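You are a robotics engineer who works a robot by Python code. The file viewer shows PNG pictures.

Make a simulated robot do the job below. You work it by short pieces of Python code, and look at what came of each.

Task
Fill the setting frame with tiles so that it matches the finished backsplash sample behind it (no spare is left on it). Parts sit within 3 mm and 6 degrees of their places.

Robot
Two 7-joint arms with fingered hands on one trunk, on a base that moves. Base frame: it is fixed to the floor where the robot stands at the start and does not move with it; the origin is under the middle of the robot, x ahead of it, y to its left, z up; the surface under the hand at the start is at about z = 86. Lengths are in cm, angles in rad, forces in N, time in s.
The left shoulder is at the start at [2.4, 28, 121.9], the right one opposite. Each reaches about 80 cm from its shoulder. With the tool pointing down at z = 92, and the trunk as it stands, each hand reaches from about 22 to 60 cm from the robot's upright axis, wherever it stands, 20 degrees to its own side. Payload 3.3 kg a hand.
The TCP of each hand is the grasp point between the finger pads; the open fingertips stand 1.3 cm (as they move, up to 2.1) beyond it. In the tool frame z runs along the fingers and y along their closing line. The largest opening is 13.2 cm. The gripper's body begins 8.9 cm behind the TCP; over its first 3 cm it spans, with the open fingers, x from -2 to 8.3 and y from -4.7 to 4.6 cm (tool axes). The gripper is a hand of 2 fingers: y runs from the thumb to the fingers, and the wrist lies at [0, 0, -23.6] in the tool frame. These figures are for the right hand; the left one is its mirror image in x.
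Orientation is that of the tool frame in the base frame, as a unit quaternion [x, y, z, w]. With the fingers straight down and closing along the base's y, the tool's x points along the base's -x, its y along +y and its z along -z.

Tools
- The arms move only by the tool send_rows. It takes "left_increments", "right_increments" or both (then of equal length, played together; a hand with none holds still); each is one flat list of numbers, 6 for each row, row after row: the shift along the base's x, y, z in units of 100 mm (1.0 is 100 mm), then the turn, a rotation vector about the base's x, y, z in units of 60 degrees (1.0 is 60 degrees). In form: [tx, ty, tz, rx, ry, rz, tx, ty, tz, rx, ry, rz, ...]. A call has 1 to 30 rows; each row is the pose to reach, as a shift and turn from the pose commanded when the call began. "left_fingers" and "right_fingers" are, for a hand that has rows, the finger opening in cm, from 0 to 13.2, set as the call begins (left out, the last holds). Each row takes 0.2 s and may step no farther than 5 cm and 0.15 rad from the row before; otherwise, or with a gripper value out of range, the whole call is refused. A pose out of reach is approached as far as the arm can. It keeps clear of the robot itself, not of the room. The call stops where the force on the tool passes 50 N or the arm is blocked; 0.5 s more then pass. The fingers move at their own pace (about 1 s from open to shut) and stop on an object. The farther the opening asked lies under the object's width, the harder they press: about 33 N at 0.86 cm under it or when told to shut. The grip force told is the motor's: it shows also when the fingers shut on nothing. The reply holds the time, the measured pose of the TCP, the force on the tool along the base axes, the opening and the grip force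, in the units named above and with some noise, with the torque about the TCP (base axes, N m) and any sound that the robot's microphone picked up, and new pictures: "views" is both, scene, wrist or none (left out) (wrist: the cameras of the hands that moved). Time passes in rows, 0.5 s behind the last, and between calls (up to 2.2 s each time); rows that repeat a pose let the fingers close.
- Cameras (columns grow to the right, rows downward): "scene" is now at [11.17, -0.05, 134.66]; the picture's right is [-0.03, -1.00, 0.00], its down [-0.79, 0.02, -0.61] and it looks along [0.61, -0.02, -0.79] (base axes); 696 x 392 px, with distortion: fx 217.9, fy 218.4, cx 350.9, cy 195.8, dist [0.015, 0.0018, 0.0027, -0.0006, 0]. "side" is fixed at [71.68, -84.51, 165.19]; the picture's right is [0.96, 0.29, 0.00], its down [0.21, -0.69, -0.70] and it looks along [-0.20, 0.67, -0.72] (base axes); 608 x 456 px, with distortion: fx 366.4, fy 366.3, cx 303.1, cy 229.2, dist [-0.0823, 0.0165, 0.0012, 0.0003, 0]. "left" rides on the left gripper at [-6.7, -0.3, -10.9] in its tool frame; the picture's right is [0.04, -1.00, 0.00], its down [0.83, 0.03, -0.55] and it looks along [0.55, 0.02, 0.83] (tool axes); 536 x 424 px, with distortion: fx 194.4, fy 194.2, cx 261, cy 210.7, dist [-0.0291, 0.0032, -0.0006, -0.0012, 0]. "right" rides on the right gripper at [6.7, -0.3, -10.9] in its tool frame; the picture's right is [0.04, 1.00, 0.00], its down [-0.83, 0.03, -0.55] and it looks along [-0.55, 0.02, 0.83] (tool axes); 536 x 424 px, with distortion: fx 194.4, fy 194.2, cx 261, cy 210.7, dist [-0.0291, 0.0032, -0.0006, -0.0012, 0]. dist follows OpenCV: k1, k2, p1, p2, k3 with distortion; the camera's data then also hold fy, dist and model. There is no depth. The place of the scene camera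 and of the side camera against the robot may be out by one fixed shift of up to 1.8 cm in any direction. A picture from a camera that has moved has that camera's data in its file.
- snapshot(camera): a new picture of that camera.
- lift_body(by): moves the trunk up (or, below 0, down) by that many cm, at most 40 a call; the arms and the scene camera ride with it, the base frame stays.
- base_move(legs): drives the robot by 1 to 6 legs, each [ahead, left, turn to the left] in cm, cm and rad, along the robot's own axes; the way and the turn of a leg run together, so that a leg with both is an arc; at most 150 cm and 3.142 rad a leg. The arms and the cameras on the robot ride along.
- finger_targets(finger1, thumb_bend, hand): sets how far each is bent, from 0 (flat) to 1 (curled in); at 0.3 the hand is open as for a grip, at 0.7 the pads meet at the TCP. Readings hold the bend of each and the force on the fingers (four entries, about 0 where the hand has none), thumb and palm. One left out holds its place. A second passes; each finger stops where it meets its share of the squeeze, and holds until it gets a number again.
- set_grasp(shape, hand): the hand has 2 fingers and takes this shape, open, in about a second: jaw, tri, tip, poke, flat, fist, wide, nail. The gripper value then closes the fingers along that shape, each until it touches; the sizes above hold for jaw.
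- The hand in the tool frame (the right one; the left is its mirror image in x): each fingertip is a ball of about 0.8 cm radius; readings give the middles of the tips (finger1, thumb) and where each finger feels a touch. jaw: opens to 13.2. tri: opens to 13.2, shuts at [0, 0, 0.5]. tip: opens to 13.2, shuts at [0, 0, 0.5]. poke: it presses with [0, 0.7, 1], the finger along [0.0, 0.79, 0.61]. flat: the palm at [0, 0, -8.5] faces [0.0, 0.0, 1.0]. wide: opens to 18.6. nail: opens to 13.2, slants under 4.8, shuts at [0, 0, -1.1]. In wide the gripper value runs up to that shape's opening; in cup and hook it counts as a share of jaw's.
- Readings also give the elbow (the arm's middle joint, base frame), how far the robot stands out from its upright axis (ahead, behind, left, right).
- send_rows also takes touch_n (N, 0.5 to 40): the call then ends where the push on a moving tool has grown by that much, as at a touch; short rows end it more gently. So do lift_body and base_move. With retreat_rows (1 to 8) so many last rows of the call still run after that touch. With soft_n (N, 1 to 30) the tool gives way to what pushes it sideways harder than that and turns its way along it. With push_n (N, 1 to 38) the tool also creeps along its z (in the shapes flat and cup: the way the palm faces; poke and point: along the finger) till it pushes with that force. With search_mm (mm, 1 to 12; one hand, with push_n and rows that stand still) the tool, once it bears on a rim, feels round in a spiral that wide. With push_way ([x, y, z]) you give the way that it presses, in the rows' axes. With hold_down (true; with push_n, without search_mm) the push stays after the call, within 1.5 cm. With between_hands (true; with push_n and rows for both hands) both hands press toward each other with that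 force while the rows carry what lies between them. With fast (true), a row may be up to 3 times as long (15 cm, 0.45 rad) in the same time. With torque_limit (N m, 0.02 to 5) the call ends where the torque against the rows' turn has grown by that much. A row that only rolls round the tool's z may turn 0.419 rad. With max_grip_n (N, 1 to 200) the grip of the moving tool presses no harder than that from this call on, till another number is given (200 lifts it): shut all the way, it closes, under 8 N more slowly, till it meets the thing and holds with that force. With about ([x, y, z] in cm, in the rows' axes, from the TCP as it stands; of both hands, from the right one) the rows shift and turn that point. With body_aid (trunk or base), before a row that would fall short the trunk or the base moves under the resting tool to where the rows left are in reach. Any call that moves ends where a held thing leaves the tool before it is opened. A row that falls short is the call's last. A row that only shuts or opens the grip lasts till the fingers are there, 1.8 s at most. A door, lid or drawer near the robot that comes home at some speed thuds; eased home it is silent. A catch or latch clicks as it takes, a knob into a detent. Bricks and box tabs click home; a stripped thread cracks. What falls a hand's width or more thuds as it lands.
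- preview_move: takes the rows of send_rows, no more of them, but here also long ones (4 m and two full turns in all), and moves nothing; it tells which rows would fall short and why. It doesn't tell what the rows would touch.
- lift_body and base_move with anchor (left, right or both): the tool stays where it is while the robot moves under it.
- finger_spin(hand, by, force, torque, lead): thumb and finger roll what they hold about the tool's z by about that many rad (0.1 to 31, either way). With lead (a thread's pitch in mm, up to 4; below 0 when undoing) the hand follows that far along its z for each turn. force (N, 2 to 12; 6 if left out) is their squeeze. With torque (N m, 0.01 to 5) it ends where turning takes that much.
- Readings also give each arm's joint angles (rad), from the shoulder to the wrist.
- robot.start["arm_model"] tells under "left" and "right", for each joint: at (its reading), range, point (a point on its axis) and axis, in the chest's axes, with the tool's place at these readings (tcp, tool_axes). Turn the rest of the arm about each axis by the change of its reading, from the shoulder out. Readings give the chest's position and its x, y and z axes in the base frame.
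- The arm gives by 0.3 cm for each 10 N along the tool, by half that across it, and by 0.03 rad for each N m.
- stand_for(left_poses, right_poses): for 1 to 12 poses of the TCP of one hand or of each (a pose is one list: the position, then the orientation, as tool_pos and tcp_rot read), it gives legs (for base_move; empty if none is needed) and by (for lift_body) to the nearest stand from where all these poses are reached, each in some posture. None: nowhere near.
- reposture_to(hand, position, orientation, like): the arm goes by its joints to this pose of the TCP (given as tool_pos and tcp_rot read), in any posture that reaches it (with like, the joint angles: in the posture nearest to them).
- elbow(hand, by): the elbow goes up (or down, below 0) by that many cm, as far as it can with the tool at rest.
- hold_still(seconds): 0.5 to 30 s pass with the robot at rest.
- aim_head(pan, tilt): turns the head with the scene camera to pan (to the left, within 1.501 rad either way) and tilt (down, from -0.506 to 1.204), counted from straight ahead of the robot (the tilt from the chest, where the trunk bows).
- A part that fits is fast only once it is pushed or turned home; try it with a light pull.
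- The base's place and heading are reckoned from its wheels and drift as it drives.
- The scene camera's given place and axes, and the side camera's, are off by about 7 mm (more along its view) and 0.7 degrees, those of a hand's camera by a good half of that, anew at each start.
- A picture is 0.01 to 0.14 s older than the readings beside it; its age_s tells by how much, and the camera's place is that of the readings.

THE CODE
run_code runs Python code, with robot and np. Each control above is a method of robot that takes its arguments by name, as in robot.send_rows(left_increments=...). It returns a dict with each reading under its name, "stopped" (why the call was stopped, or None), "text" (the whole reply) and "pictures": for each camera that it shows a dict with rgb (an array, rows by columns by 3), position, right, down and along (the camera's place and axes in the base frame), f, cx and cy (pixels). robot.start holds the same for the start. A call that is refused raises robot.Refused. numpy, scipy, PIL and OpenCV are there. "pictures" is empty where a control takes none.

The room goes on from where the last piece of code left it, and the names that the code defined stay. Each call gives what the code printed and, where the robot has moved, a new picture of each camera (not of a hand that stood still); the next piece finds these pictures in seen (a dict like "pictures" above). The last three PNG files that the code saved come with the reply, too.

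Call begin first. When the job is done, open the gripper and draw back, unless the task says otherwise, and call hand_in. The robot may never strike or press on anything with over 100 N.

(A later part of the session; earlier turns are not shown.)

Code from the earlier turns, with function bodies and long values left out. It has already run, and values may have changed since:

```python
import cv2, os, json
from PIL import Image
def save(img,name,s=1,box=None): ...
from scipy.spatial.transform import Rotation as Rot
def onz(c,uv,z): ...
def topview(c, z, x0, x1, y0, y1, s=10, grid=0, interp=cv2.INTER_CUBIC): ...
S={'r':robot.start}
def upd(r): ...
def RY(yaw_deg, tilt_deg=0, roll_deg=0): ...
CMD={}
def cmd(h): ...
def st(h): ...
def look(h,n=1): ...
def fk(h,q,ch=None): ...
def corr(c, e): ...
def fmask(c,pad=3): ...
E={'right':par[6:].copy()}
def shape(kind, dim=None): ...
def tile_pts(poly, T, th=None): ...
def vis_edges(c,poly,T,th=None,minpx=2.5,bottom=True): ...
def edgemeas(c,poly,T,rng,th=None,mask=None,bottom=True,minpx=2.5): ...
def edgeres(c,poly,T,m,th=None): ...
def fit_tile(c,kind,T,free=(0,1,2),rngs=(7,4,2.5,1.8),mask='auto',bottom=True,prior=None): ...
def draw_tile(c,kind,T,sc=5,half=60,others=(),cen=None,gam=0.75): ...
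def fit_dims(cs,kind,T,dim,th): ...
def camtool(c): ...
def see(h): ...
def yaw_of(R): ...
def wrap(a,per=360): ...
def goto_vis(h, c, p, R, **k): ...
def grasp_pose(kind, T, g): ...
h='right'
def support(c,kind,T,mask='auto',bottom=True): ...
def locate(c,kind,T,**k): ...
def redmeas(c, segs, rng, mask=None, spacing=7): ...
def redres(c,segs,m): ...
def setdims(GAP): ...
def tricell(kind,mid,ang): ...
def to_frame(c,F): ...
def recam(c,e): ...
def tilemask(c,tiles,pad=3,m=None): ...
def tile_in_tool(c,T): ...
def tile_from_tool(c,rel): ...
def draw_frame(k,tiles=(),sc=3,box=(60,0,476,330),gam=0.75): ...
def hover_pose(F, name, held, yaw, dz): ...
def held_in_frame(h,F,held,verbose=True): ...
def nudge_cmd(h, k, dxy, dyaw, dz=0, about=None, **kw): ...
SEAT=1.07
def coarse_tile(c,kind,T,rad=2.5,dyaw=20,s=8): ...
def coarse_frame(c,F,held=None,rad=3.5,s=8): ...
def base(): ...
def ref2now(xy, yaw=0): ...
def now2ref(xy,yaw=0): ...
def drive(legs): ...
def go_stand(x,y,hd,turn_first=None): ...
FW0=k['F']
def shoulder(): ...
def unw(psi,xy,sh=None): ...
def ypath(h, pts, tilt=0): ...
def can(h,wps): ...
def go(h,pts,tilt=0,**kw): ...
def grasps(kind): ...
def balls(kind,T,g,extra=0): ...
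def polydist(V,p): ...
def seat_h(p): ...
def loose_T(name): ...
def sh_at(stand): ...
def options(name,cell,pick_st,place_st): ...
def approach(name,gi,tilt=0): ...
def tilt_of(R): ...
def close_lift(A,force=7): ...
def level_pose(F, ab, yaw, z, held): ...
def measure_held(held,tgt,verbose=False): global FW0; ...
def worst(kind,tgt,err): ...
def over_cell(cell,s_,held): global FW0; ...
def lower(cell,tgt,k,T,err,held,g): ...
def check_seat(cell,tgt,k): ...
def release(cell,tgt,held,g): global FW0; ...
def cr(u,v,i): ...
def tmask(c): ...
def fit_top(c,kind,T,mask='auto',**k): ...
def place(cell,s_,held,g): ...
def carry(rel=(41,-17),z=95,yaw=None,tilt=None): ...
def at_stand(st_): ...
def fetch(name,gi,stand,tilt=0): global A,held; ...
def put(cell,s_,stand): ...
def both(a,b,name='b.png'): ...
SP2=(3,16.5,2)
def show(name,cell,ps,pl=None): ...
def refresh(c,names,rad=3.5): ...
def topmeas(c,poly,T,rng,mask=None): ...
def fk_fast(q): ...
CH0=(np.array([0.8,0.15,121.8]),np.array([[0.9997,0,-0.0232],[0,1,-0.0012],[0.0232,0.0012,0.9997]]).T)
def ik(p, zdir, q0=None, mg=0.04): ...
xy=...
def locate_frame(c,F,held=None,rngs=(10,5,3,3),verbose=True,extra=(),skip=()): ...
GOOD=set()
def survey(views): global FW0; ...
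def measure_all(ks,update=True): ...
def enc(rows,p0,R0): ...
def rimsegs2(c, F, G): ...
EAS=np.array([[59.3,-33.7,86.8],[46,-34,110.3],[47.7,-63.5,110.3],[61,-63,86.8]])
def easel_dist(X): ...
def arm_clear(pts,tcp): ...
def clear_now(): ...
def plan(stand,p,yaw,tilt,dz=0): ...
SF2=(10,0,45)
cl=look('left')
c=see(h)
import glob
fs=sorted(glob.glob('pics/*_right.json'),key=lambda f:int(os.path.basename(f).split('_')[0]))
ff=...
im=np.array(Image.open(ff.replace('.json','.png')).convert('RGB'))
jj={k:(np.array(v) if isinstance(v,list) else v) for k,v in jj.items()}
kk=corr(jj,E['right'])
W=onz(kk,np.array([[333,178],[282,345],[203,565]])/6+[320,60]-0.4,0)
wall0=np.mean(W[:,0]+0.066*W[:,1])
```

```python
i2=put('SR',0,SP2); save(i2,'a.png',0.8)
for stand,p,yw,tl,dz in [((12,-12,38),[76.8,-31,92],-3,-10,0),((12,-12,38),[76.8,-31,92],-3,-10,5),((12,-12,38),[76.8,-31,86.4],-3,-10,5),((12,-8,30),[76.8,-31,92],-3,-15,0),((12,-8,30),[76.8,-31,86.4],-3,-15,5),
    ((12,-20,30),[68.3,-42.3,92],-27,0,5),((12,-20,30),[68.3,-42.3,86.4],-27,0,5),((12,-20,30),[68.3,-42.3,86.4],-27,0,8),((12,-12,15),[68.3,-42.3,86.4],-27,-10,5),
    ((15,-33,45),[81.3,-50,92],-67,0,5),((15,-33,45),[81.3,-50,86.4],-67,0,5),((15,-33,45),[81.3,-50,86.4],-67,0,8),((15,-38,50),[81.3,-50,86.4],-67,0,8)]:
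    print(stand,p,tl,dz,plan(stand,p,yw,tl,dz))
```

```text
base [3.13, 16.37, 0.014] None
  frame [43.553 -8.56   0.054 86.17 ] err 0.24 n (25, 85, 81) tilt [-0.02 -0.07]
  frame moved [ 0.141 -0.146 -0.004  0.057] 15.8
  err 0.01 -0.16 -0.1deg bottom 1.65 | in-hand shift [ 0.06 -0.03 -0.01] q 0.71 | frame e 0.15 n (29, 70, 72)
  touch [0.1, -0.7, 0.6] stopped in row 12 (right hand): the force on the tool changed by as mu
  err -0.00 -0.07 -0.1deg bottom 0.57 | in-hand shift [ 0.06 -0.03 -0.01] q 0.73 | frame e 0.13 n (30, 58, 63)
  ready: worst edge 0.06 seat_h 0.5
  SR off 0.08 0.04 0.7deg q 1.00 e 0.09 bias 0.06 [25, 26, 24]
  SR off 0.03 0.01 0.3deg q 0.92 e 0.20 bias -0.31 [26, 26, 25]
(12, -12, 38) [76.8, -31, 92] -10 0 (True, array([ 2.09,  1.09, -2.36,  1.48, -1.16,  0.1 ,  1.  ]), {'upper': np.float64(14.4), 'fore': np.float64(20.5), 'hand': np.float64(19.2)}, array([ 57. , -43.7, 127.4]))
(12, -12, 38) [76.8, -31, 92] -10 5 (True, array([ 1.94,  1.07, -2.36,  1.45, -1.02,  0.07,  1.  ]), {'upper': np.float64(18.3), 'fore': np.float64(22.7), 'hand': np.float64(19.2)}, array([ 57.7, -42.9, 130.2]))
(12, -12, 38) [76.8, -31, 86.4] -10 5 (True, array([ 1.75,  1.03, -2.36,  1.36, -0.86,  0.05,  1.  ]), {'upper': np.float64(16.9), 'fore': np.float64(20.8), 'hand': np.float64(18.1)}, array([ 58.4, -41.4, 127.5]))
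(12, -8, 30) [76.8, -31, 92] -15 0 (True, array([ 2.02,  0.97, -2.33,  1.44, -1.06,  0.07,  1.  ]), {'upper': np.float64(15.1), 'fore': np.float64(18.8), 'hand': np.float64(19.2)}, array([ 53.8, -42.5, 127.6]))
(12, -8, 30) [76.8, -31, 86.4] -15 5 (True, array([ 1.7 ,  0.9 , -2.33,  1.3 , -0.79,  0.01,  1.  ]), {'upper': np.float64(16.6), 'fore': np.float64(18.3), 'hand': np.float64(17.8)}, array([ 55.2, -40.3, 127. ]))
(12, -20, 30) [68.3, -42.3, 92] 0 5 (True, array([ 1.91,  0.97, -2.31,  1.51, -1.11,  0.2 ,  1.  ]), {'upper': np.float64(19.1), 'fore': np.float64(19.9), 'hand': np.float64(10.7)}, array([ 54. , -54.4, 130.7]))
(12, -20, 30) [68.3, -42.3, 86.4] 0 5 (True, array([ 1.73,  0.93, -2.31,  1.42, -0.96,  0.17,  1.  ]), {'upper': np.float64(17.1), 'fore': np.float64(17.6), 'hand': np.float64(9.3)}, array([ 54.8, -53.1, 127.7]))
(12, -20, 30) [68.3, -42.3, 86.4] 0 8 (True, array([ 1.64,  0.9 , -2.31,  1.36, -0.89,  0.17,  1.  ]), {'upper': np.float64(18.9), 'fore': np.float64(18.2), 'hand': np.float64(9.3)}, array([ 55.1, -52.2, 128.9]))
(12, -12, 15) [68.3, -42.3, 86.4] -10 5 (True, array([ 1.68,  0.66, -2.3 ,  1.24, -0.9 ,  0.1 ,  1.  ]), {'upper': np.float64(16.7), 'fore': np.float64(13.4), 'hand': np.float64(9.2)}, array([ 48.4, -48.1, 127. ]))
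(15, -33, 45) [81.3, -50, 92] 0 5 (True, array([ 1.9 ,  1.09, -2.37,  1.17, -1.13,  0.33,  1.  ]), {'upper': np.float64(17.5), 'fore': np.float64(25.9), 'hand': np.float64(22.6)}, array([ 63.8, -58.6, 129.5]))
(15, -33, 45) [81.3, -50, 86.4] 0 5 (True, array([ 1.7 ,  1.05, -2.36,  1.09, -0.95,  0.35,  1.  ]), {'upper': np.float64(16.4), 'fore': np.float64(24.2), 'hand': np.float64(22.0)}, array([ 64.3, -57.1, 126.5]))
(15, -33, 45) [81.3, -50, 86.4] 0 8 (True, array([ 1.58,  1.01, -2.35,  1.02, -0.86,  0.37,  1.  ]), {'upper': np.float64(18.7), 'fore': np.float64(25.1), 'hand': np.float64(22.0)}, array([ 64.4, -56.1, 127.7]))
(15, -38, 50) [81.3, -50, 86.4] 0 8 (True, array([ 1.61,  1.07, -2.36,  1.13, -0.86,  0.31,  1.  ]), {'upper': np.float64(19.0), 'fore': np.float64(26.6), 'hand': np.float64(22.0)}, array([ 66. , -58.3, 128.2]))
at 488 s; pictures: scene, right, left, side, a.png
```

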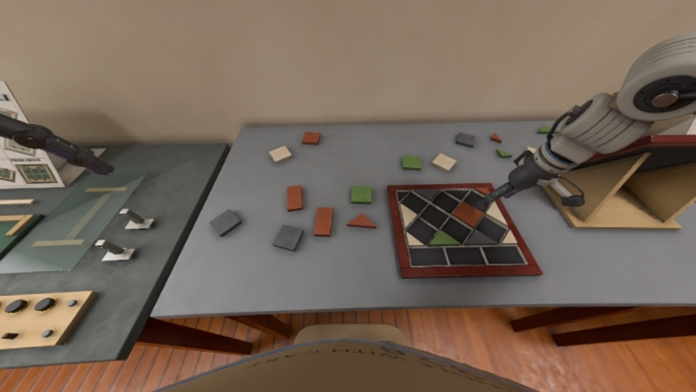

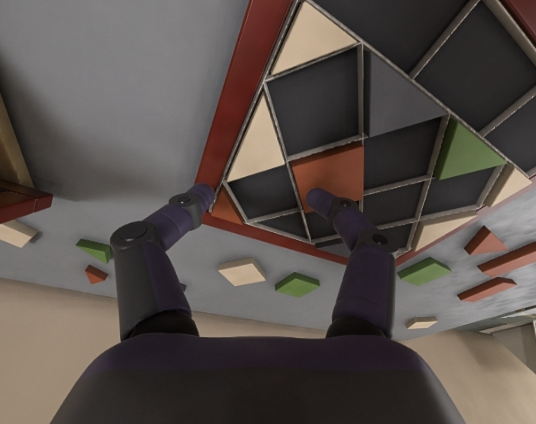

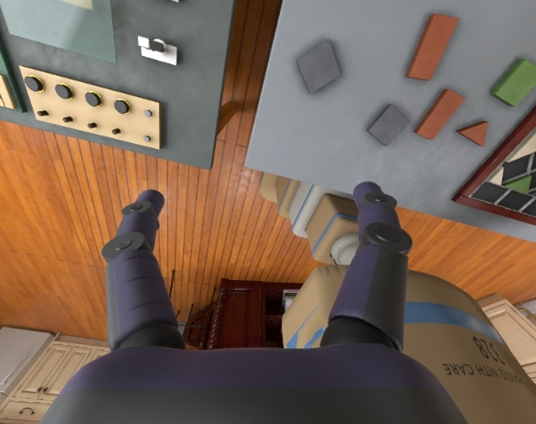

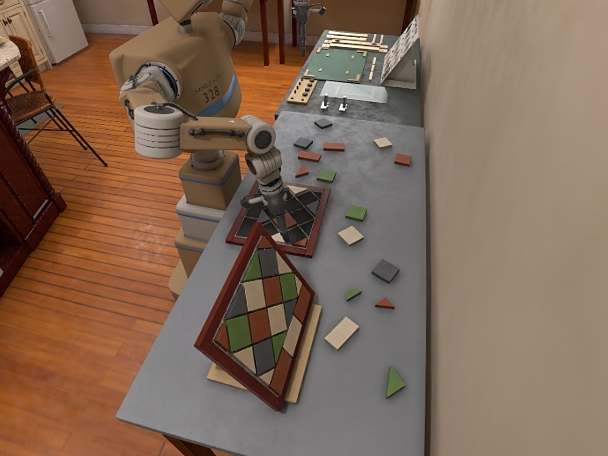

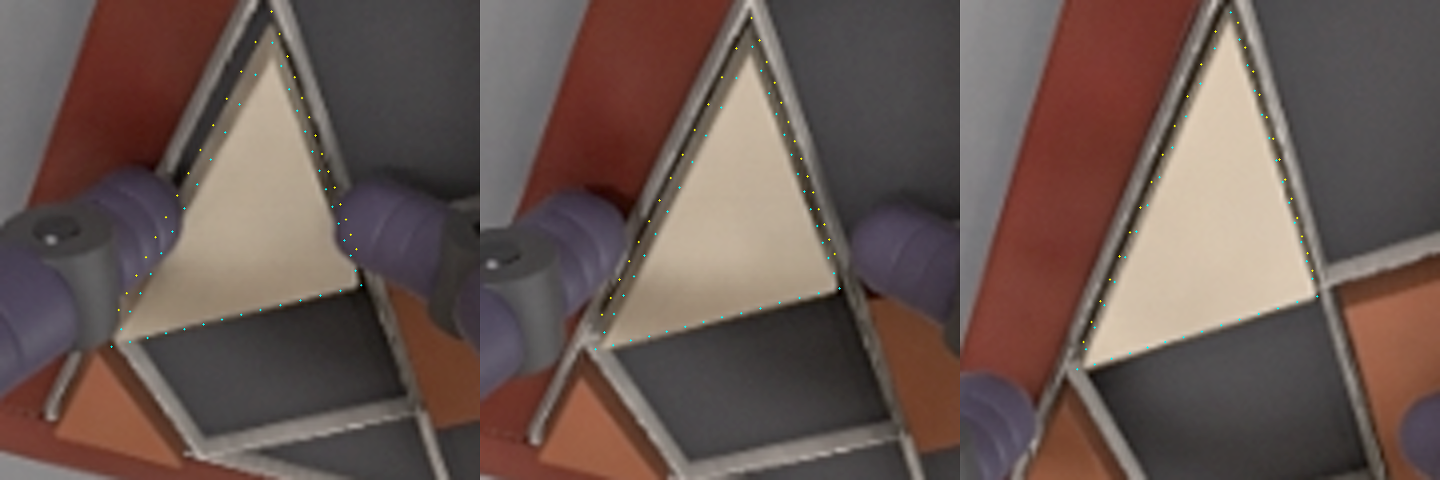

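```python
GOOD.add('SR')
carry(tilt=0); r=upd(robot.lift_body(by=5)); CMD.clear(); print(r['stopped'],r['chest position']); carry(tilt=0)
SF3=(12,-9,34)
o=show('redST2','cTL',SF3)
go_stand(*SF3); print(clear_now())
xy,_=ref2now([68,-15]); go(h,[(np.r_[xy,95],10)],-10); print(clear_now(),S['r']['right_elbow'])
xy,_=ref2now([73,-28]); go(h,[(np.r_[xy,95],-3)],-10,fingers=9); print(clear_now(),S['r']['right_elbow']); st(h)
c=see(h); refresh(c,['redST2','greenST','creamRE','greySQ3'],2.5)
```

```text
None [3.96, 16.67, 126.12]
redST2 cTL [(5.9, 0.0, 0.0, 42.0, 43.0, -20.0, -38.0, 0.5, 3.3), (6.38, 3.0, 0.0, -3.0, -2.0, -65.0, -82.0, 0.5, 3.8), (30.62, 2.0, 0.0, 177.0, 178.0, 115.0, 98.0, 0.5, 3.8), (81.61, 1.0, 0.0, -138.0, 223.0, 160.0, 142.0, 0.5, 3.3)]
  base [11.81, -7.76, 0.596] stopped in leg 2: the robot was blocked (no touch is felt); the commanded pose is now the measured one
Traceback (most recent call last):
  File "code62", line 6, in <module>
    go_stand(*SF3); print(clear_now())
    ~~~~~~~~^^^^^^
  File "code35", line 73, in go_stand
    if legs: drive(legs)
             ~~~~~^^^^^^
  File "code35", line 64, in drive
    if r['stopped']: raise Short(r['text'])
                     ^^^^^^^^^^^^^^^^^^^^^^
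Short: time: 497.5
left_tool_pos: [13.03, 39.0, 118.86]
left_tcp_rot: [-0.449, 0.894, -0.001, -0.002]
left_force: [-0.2, 1.2, -1.0]
left_ft_torque: [0.02, -0.03, 0.06]
left_gripper_width: 13.21
left_finger_force: 0.0
left_shape: jaw
left_bend: [0.3, 0.3]
left_finger forces: [0.0, 0.1, 0.0, 0.0, 0.0, 0.0]
left_fingertips: [[-0.09, 7.48, 0.53], [0.0, -7.5, 0.5]]
left_joint angles: [2.974, 0.815, -2.466, 2.096, -1.466, 0.831, -1.909]
left_elbow: [-8.42, 36.36, 146.54]
right_tool_pos: [55.27, 0.8, 95.24]
right_tcp_rot: [-0.682, 0.732, 0.001, -0.001]
right_force: [-0.5, 0.2, -0.1]
right_ft_torque: [0.0, 0.0, -0.01]
right_gripper_width: 6.44
right_finger_force: 0.0
right_shape: jaw
right_bend: [0.5, 0.51]
right_finger forces: [0.0, 0.0, 0.0, 0.0, 0.0, 0.0]
right_fingertips: [[0.01, 4.05, 0.6], [0.04, -4.05, 0.46]]
right_joint angles: [1.803, 0.316, -1.944, 1.628, -1.251, 0.192, 0.408]
right_elbow: [56.45, -19.0, 131.54]
the trunk leant on something, up to 33 N
trunk travel left (down, up): [-54.3, 21.8]
robot x, y, heading: [11.81, -7.76, 0.596]
stands out: [47.1, 29.8, 55.6, 41.1]
chest position: [12.32, -7.37, 126.02]
chest axes: [[0.8238, 0.5667, -0.0149], [-0.5668, 0.8239, -0.001], [0.0117, 0.0093, 0.9999]]
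head pan, tilt: [0.0, 0.901]
stops so far: 1
stopped in leg 2: the robot was blocked (no touch is felt); the commanded pose is now the measured one
at 497 s; pictures: scene, right, left, side
```

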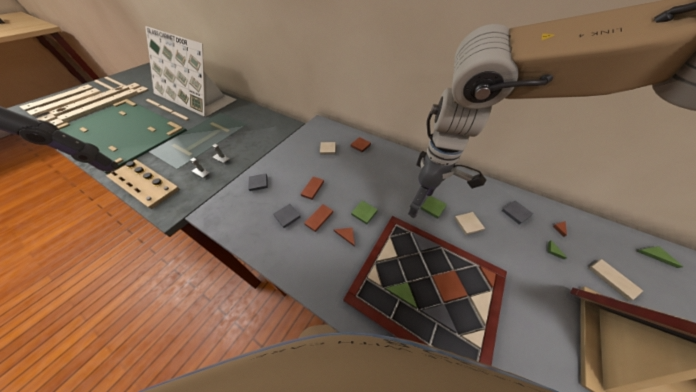

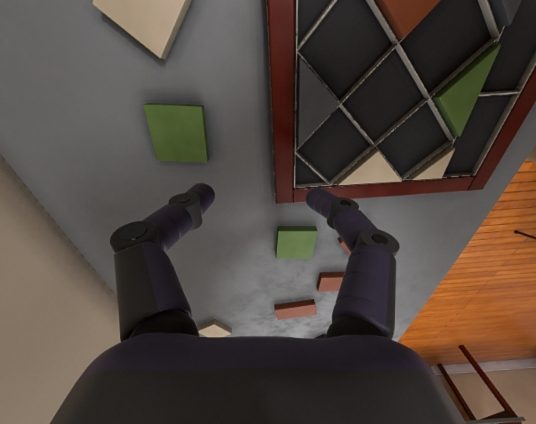

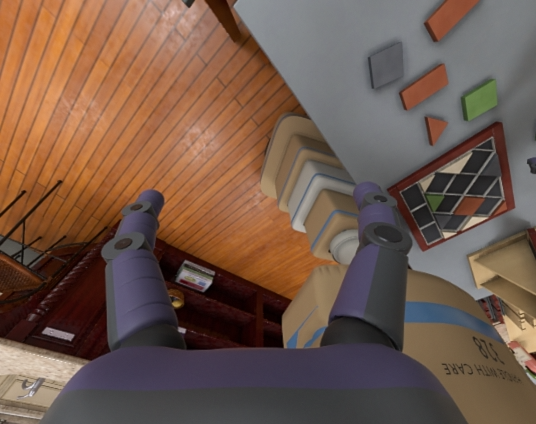

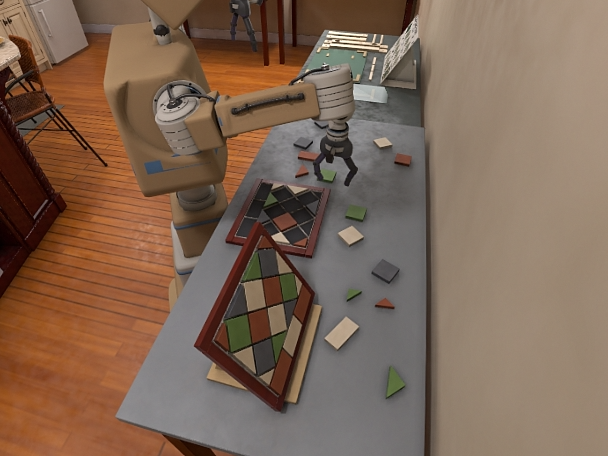

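```python
b=base(); d=np.array([-3.0,0]); H=b[2]
r=drive([[d[0]*np.cos(H)+d[1]*np.sin(H),-d[0]*np.sin(H)+d[1]*np.cos(H),0]]); print([l for l in r['text'].split('\n') if 'lean' in l or 'chest' in l])
c=see(h); sc_,F=coarse_frame(c,FW0); k=locate_frame(c,F); FW0=k['F']; measure_all([k],update=False)
print('table edge',[now2ref(p[:2])[0].round(1) for p in onz(c,[[520,150],[480,208],[440,268]],85.0)])
b=base(); print(now2ref(b[:2],b[2]))
for stand,p,yw,tl,dz in [((9,-9,36),[76.8,-31,92],-3,-15,4.3),((9,-9,36),[76.8,-31,86.4],-3,-15,4.3),((10,-20,30),[68.3,-42.3,86.4],-27,0,4.3),((10,-20,30),[68.3,-42.3,92],-27,0,4.3),
   ((11.5,-38,52),[81.3,-50,86.4],-67,0,4.3),((11.5,-38,52),[81.3,-50,92],-67,0,4.3),((11.5,-42,56),[81.3,-50,86.4],-67,0,4.3),((11.5,-30,45),[81.3,-50,86.4],-67,-15,4.3),((11.5,-36,50),[81.3,-50,86.4],-67,-15,4.3),((11.5,-36,50),[81.3,-50,86.4],68,-15,4.3),((11.5,-44,45),[81.3,-50,86.4],68,-15,4.3)]:
    print(stand,p,yw,tl,dz,plan(stand,p,yw,tl,dz))
```

```text
base [9.09, -7.86, 0.606] None
['chest position: [9.21, -7.34, 126.1]', 'chest axes: [[0.8237, 0.5669, -0.0149], [-0.567, 0.8237, -0.001], [0.0117, 0.0093, 0.9999]]']
  frame [43.569 -8.549  0.054 86.129] err 0.21 n (33, 78, 93) tilt [ 0.03 -0.15]
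   R2 partly hidden [12  0  0 13]
   BR partly hidden [7 4 0]
   cBL  off -0.02 -0.04 (0.5 mm)  -0.4 deg  q 1.00 e 0.04 views 1 | top 1.05 tilt [-0.4  0. ]
   BL   off  0.03 -0.07 (0.7 mm)  -0.0 deg  q 0.97 e 0.06 views 1 | top 0.94 tilt [-0.3  0.6]
   TL   off  0.02 -0.03 (0.4 mm)   0.5 deg  q 0.87 e 0.22 views 1 | top 0.69 tilt [ 6.2 -4. ]
   SL   off -0.02 -0.02 (0.2 mm)  -0.6 deg  q 1.00 e 0.06 views 1 | top 0.67 tilt [1.9 0.9]
   cTR partly hidden [0 0 0]
   cBR not seen
   SR partly hidden [0 0 0]
table edge [array([21.4,  0.9]), array([21.2,  9. ]), array([20.5, 21.7])]
(array([ 9.31537284, -7.9785995 ]), np.float64(0.6181205198781892))
(9, -9, 36) [76.8, -31, 92] -3 -15 4.3 (True, array([ 1.93,  1.06, -2.37,  1.37, -0.96,  0.04,  1.  ]), {'upper': np.float64(18.0), 'fore': np.float64(19.9), 'hand': np.float64(19.0)}, array([ 53.9, -41.4, 129.5]))
(9, -9, 36) [76.8, -31, 86.4] -3 -15 4.3 (True, array([ 1.74,  1.02, -2.37,  1.28, -0.79,  0.03,  1.  ]), {'upper': np.float64(16.2), 'fore': np.float64(17.7), 'hand': np.float64(17.6)}, array([ 54.6, -39.9, 126.6]))
(10, -20, 30) [68.3, -42.3, 86.4] -27 0 4.3 (True, array([ 1.73,  0.89, -2.31,  1.32, -0.98,  0.23,  1.  ]), {'upper': np.float64(16.5), 'fore': np.float64(16.5), 'hand': np.float64(9.2)}, array([ 53.4, -52. , 127. ]))
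(10, -20, 30) [68.3, -42.3, 92] -27 0 4.3 (True, array([ 1.9 ,  0.93, -2.31,  1.4 , -1.12,  0.26,  1.  ]), {'upper': np.float64(18.7), 'fore': np.float64(19.0), 'hand': np.float64(10.5)}, array([ 52.7, -53.2, 130.1]))
(11.5, -38, 52) [81.3, -50, 86.4] -67 0 4.3 (True, array([ 1.69,  1.08, -2.38,  0.98, -0.96,  0.42,  1.  ]), {'upper': np.float64(15.7), 'fore': np.float64(22.9), 'hand': np.float64(21.8)}, array([ 63.4, -56.8, 125.7]))
(11.5, -38, 52) [81.3, -50, 92] -67 0 4.3 (True, array([ 1.9 ,  1.12, -2.4 ,  1.05, -1.15,  0.38,  1.  ]), {'upper': np.float64(16.8), 'fore': np.float64(24.7), 'hand': np.float64(22.4)}, array([ 63.1, -58.1, 128.6]))
(11.5, -42, 56) [81.3, -50, 86.4] -67 0 4.3 (True, array([ 1.72,  1.12, -2.39,  1.05, -0.97,  0.38,  1.  ]), {'upper': np.float64(15.8), 'fore': np.float64(23.8), 'hand': np.float64(21.8)}, array([ 64.5, -58.4, 126. ]))
(11.5, -30, 45) [81.3, -50, 86.4] -67 -15 4.3 (True, array([ 1.68,  0.89, -2.49,  0.98, -1.  ,  0.27,  1.  ]), {'upper': np.float64(15.7), 'fore': np.float64(21.8), 'hand': np.float64(21.6)}, array([ 61.6, -49.8, 125.7]))
(11.5, -36, 50) [81.3, -50, 86.4] -67 -15 4.3 (True, array([ 1.71,  0.91, -2.49,  1.05, -1.02,  0.24,  1.  ]), {'upper': np.float64(15.9), 'fore': np.float64(23.1), 'hand': np.float64(21.6)}, array([ 63. , -51.9, 126.2]))
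(11.5, -36, 50) [81.3, -50, 86.4] 68 -15 4.3 (True, array([ 1.75,  1.33, -2.35,  1.19, -0.74,  0.35,  1.  ]), {'upper': np.float64(15.6), 'fore': np.float64(20.8), 'hand': np.float64(21.6)}, array([ 60.9, -63.5, 125.6]))
(11.5, -44, 45) [81.3, -50, 86.4] 68 -15 4.3 (True, array([ 1.61,  0.97, -2.23,  1.03, -0.74,  0.38,  1.  ]), {'upper': np.float64(15.2), 'fore': np.float64(20.5), 'hand': np.float64(21.6)}, array([ 61.2, -65.6, 124.8]))
at 499 s; pictures: scene, right, left, side
```

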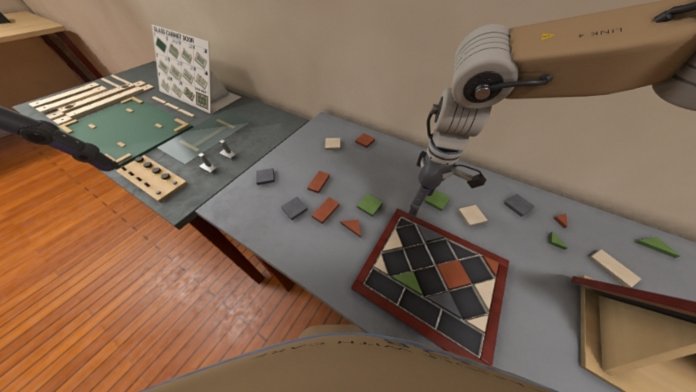

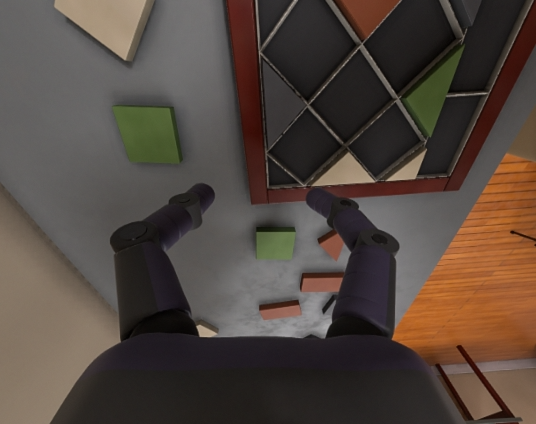

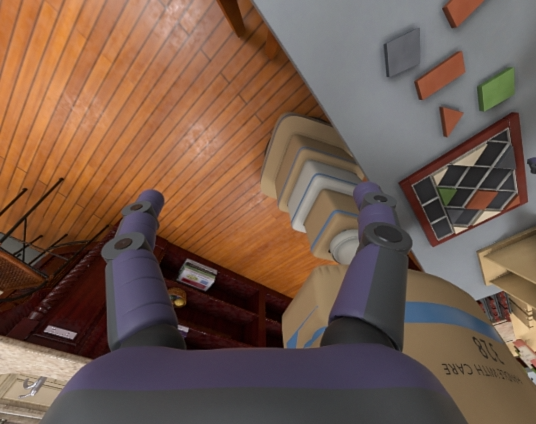

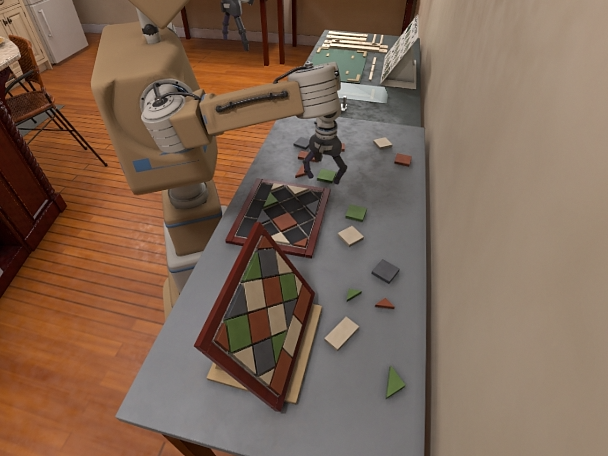

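```python
_gs=go_stand
def go_stand(x,y,hd,**k):
    assert x<=9.0-0.066*y, 'too near the table'
    return _gs(x,y,hd,**k)
SF3=(9.3,-8,35.4)
xy,_=ref2now([68,-15]); go(h,[(np.r_[xy,95],10)],-15); print(clear_now(),S['r']['right_elbow'])
xy,_=ref2now([73,-28]); go(h,[(np.r_[xy,95],-3)],-15,fingers=9); print(clear_now(),S['r']['right_elbow']); st(h)
c=see(h); refresh(c,['redST2','greenST','creamRE','greySQ3'],2.5)
```

```text
{'upper': np.float64(18.1), 'fore': np.float64(20.0), 'hand': np.float64(21.9)} [55.15, -35.77, 129.56]
{'upper': np.float64(17.7), 'fore': np.float64(18.7), 'hand': np.float64(16.9)} [51.93, -43.65, 128.91]
right t 504.5 p [ 72.44 -28.74  95.22] ypr [ -3.  -15.   -0.9] F [-0.3, -0.2, -0.7] w 8.77 gf 0.1 q [1.901, 1.183, -2.065, 1.621, -1.243, -0.127, 1.073]
   redST2 48.3 [-0.12 -0.38 -0.22] [121.  67.  47.]
   greenST 47.9 [-0.12 -0.12  0.  ] [77. 91. 51.]
   creamRE 44.6 [-0.12  0.    0.  ] [182. 162. 139.]
   greySQ3 14.6 [ 0.38 -0.75  0.  ] [62. 58. 58.]
at 505 s; pictures: scene, right, side
```

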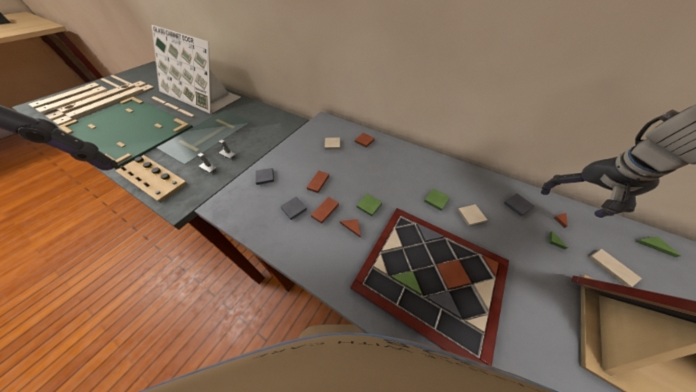

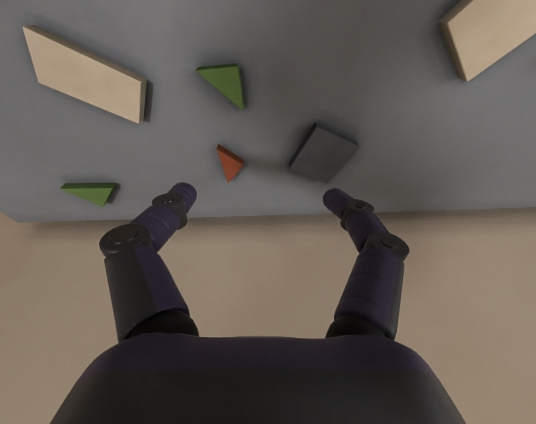

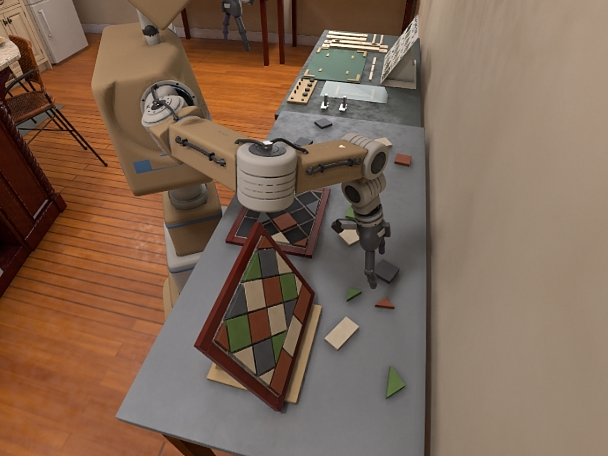

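```python
refresh(c,['greenBT2'],2.5)
o=show('redST2','cTL',SF3)
A=approach('redST2',3,-15); print(clear_now()); held,i1,cg,cl_=close_lift(A); save(i1,'a.png',0.8)
p0,R0=cmd(h); xy,_=ref2now([68,-15]); go(h,[(np.r_[p0[:2],93],yaw_of(R0)),(np.r_[xy,95],yaw_of(R0))],-15)
i2=put('cTL',0,SP2); both(i1,i2,'a.png')
```

```text
greenBT2 28.6 [ 0.12 -0.88  0.04] [ 89. 105.  64.]
redST2 cTL [(5.78, 0.0, 0.0, 29.0, 33.0, -19.0, -38.0, 0.5, 3.7), (6.5, 3.0, 0.0, -16.0, -13.0, -64.0, -82.0, 0.5, 3.6), (30.5, 2.0, 0.0, 164.0, 167.0, 116.0, 98.0, 0.5, 3.6), (81.5, 1.0, 0.0, -151.0, 213.0, 161.0, 142.0, 0.5, 3.7)]
  coarse 50.3 [-0.25  0.    0.    0.  ] [116.  62.  42.]
  top st [ 76.136 -32.463   1.694  86.05 ] yaw 97.0 e 0.04 bias -0.02 q 1.0 [(16, 16), (20, 20), (13, 13)]
  top st [ 76.09  -32.389   1.697  86.05 ] yaw 97.2 e 0.11 bias 0.17 q 0.94 [(16, 19), (21, 21), (14, 14)]
  top st [ 75.942 -32.384   1.711  86.222] yaw 98.0 e 0.42 bias 0.48 q 0.72 [(9, 21), (22, 22), (10, 14)]
  top st [ 76.475 -32.526   1.706  85.696] yaw 97.8 e 0.25 bias -0.11 q 0.84 [(11, 20), (21, 21), (14, 14)]
  touch z 86.51 top-tool -0.81 err along,across [-0.1  -0.06] yaw 0.9
{'upper': np.float64(14.9), 'fore': np.float64(16.3), 'hand': np.float64(17.0)}
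  top st [ 76.055 -32.374   1.674  86.172] yaw 95.9 e 0.45 bias 0.32 q 0.73 [(19, 21), (3, 12), (8, 8)]
  err [-0.05 -0.06] width 1.68 exp 2.04 force 6.6 F [-0.1, -0.5, 1.2] rise -0.03 in tool [ 0.25 -0.18  0.25]
  top st [ 76.254 -32.353   1.713  89.65    0.004   0.004] yaw 98.1 e 0.18 bias 0.23 q 0.71 [(16, 20), (13, 13), (0, 8)]
  after lift: shift [0.131 0.098 0.033] w 1.67
  base [2.71, 16.69, 0.01] None
  frame [43.483 -8.612  0.048 86.07 ] err 0.4 n (31, 76, 76) tilt [-0.19 -0.11]
  frame moved [-0.086 -0.063 -0.006 -0.059] 21.8
  err 0.09 0.09 -0.9deg bottom 1.34 | in-hand shift [-0.02  0.13  0.03] q 0.81 | frame e 0.41 n (26, 68, 27)
  err -0.00 0.06 0.0deg bottom 1.25 | in-hand shift [-0.01  0.12  0.02] q 0.81 | frame e 0.38 n (25, 68, 29)
  err -0.11 -0.04 -0.1deg bottom 0.62 | in-hand shift [-0.01  0.13  0.03] q 0.84 | frame e 0.32 n (22, 63, 29)
  err 0.04 0.05 -0.1deg bottom 0.57 | in-hand shift [-0.01  0.13  0.03] q 0.84 | frame e 0.33 n (23, 66, 30)
  ready: worst edge 0.071 seat_h 0.5
  cTL off -0.19 -0.07 0.3deg q 0.95 e 0.25 bias 0.33 [20, 22, 14]
  cTL off -0.06 -0.11 -0.6deg q 0.92 e 0.31 bias 0.39 [21, 26, 17]
at 535 s; pictures: scene, right, left, side, a.png
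```

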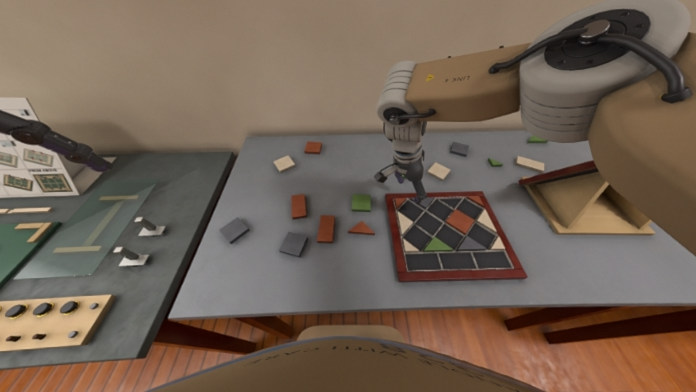

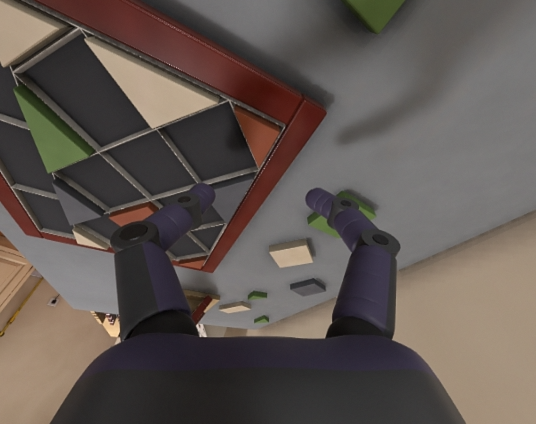

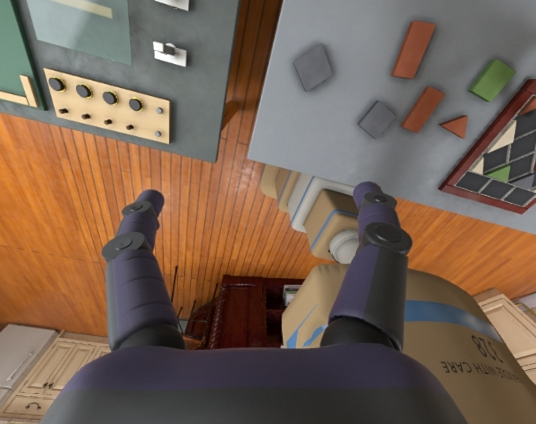

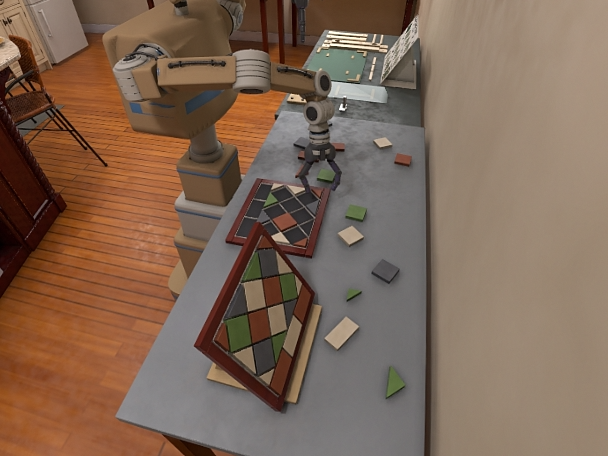

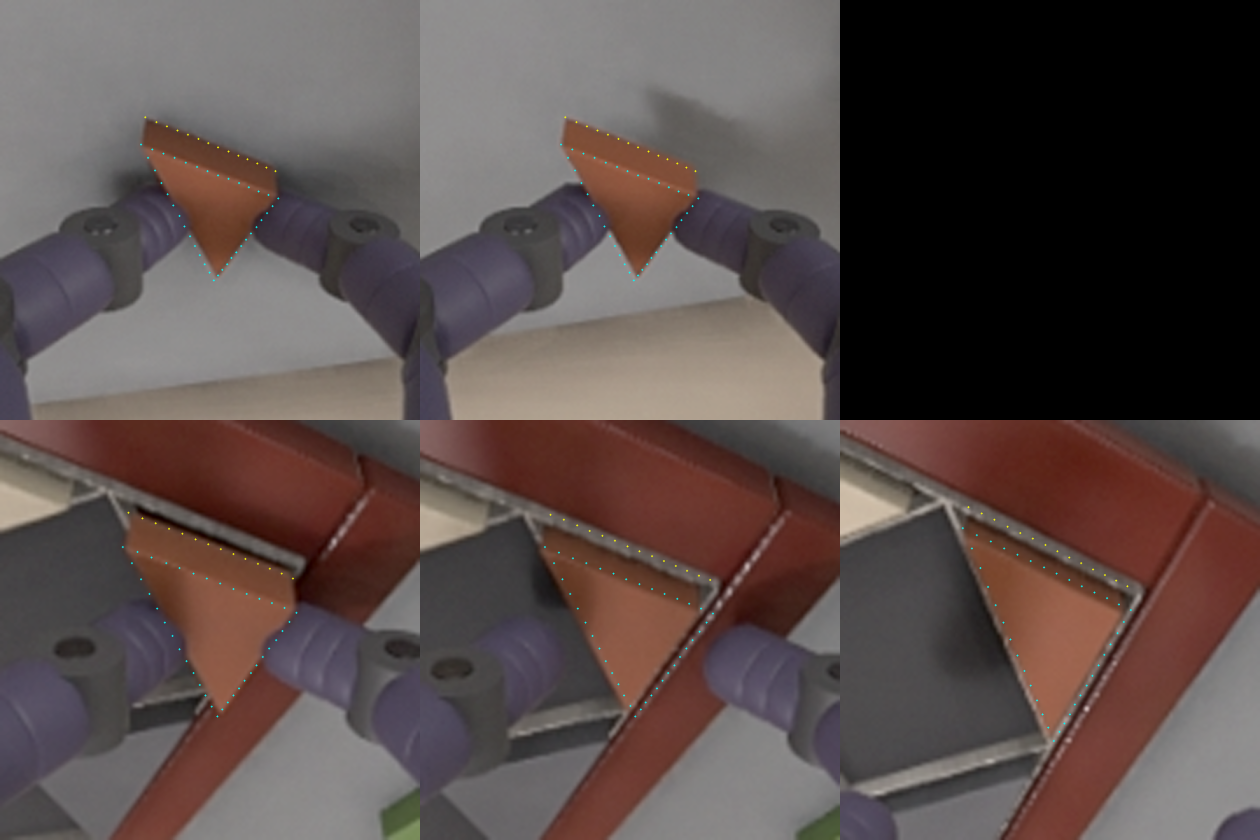

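```python
ks=survey([((3,3,10),-45),((2,0,11),0),((-2,2,11),90),((-3,0,11),180)]); measure_all(ks)
save(np.hstack([topview(k,SEAT,-16,12,-16,16,16) for k in ks[1:]]),'a.png')
save(np.hstack([topview(k,SEAT,2,11,6,15,55) for k in (ks[0],ks[1],ks[2])]),'b.png')
```

```text
frame [43.404 -8.585  0.046 86.   ] err 0.21 n (40, 89, 0) tilt [-0.19 -0.07]
  frame [43.334 -8.703  0.048 86.062] err 0.14 n (33, 71, 0) tilt [-0.38 -0.24]
  frame [43.502 -8.596  0.046 86.039] err 0.12 n (40, 99, 0) tilt [-0.13 -0.18]
  frame [43.452 -8.586  0.045 85.991] err 0.11 n (40, 91, 0) tilt [0.03 0.07]
   R2   off  0.04  0.04 (0.6 mm)  -0.0 deg  q 0.93 e 0.30 views 4 | top 1.21 tilt [-0.2 -0.8]
   BR   off  0.04 -0.03 (0.5 mm)  -0.4 deg  q 0.78 e 0.37 views 4 | top 1.21 tilt [ 3.3 -3.6]
   cBL  off  0.01 -0.01 (0.2 mm)  -0.3 deg  q 1.00 e 0.12 views 4 | top 1.08 tilt [-2.7  0.5]
   BL   off  0.04 -0.06 (0.7 mm)  -0.2 deg  q 0.96 e 0.26 views 4 | top 1.05 tilt [ 0.1 -3.5]
   TL   off  0.07 -0.09 (1.1 mm)   0.8 deg  q 0.90 e 0.11 views 4 | top 1.07 tilt [-1.  0.]
   SL   off -0.02 -0.02 (0.3 mm)  -0.5 deg  q 1.00 e 0.12 views 4 | top 1.12 tilt [-0.7  0.7]
   cTR  off -0.02 -0.04 (0.5 mm)   0.5 deg  q 0.96 e 0.15 views 3 | top 1.00 tilt [ 1.8 -0.9]
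   cBR  off -0.03  0.01 (0.4 mm)  -0.6 deg  q 0.91 e 0.15 views 4 | top 1.17 tilt [ 1.6 -1.7]
   SR   off  0.03  0.02 (0.4 mm)   0.1 deg  q 1.00 e 0.11 views 4 | top 1.14 tilt [ 0.6 -1.2]
   cTL  off -0.05 -0.01 (0.5 mm)  -0.3 deg  q 0.97 e 0.24 views 4 | top 1.10 tilt [-2.8  1.6]
at 546 s; pictures: scene, right, side, a.png, b.png
```

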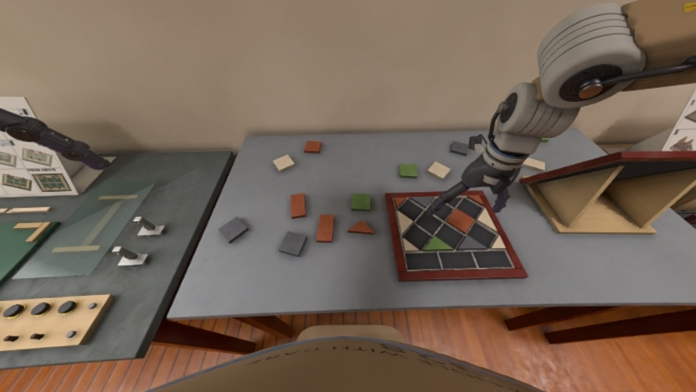

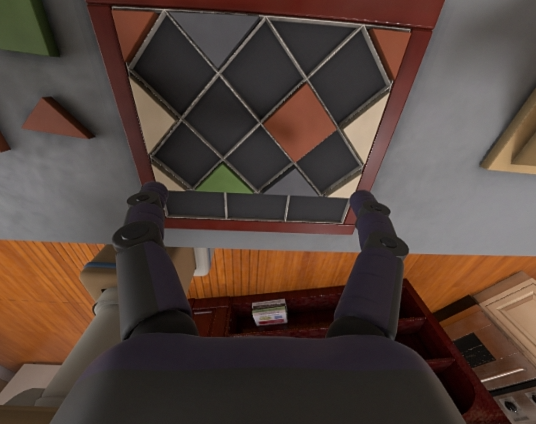

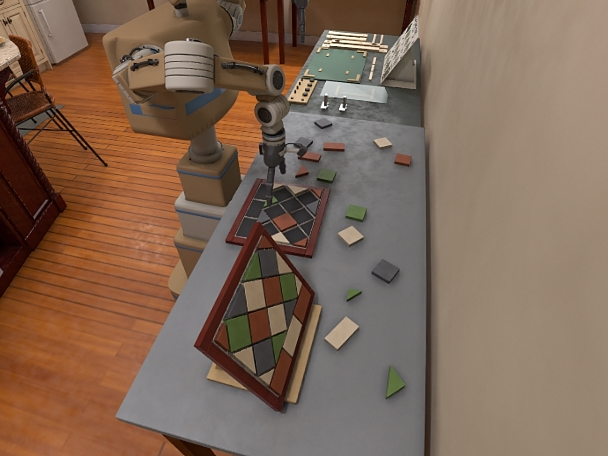

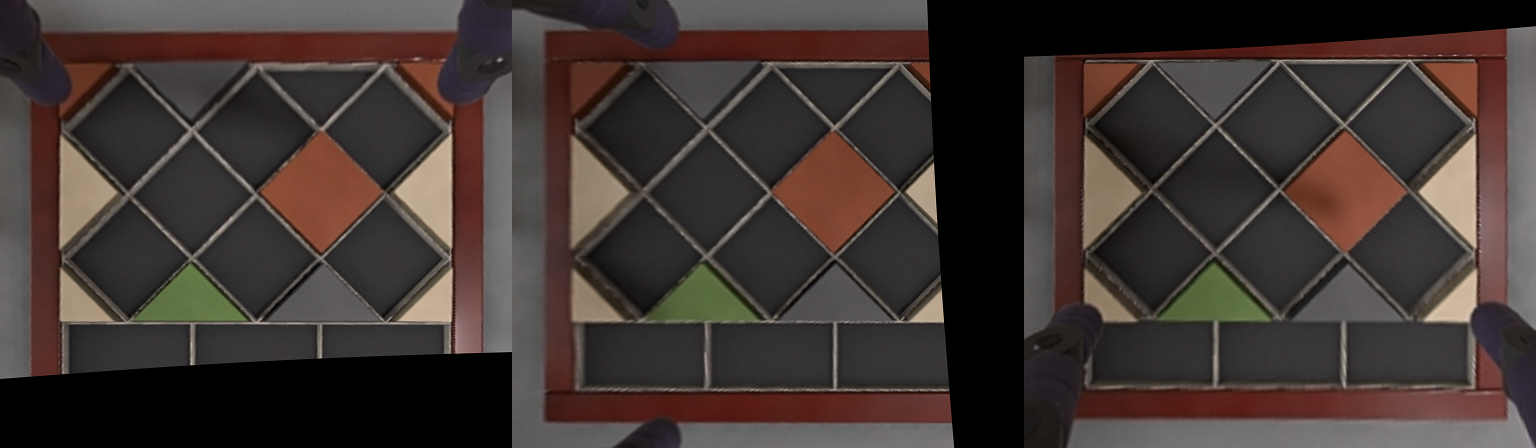

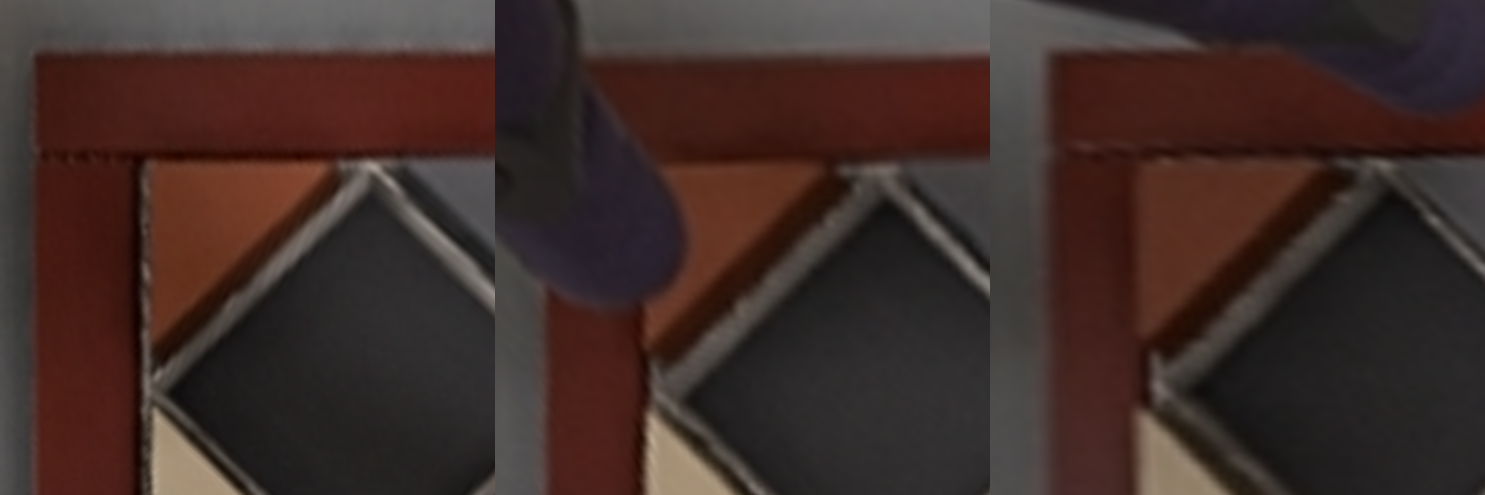

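```python
SF4=(9.5,-20,30)
o=show('creamRE','E2',SF4)
carry(tilt=0,yaw=20); go_stand(*SF4); print(clear_now(),[l for l in S['r']['text'].split('\n') if 'lean' in l])
for p,yw in [([69,-24],0),([70,-38],-27)]:
    xy,a=ref2now(p,np.radians(yw)); go(h,[(np.r_[xy,95],np.degrees(a))],0,fingers=12); print(clear_now(),S['r']['right_elbow'])
st(h); c=see(h); refresh(c,['creamRE','greenBT2'],2.5)
```

```text
creamRE E2 [(3.53, 2.0, 0.0, -28.0, -28.0, 3.0, -2.0, 0.28, 4.5), (4.47, 3.0, 180.0, 152.0, 152.0, 3.0, -2.0, 0.28, 4.5), (5.05, 2.0, 180.0, -28.0, -28.0, -177.0, 178.0, 0.28, 4.5), (5.99, 3.0, 0.0, 152.0, 152.0, -177.0, 178.0, 0.28, 4.5)]
  base [9.53, -19.28, 0.505] None
{'upper': np.float64(19.2), 'fore': np.float64(19.2), 'hand': np.float64(18.9)} []
{'upper': np.float64(17.7), 'fore': np.float64(20.6), 'hand': np.float64(15.6)} [53.69, -39.85, 129.23]
{'upper': np.float64(18.1), 'fore': np.float64(20.1), 'hand': np.float64(12.9)} [52.96, -51.79, 129.63]
right t 561.9 p [ 68.93 -39.01  94.98] ypr [-28.5  -0.4  -0.1] F [-0.3, 0.5, -0.1] w 11.86 gf 0.1 q [1.845, 0.876, -2.061, 1.34, -1.325, 0.22, 1.454]
   creamRE 23.9 [ 0.25 -0.25  0.  ] [168. 149. 126.]
   greenBT2 30.7 [ 0.12 -0.38 -0.04] [ 95. 112.  68.]
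at 562 s; pictures: scene, right, left, side
```

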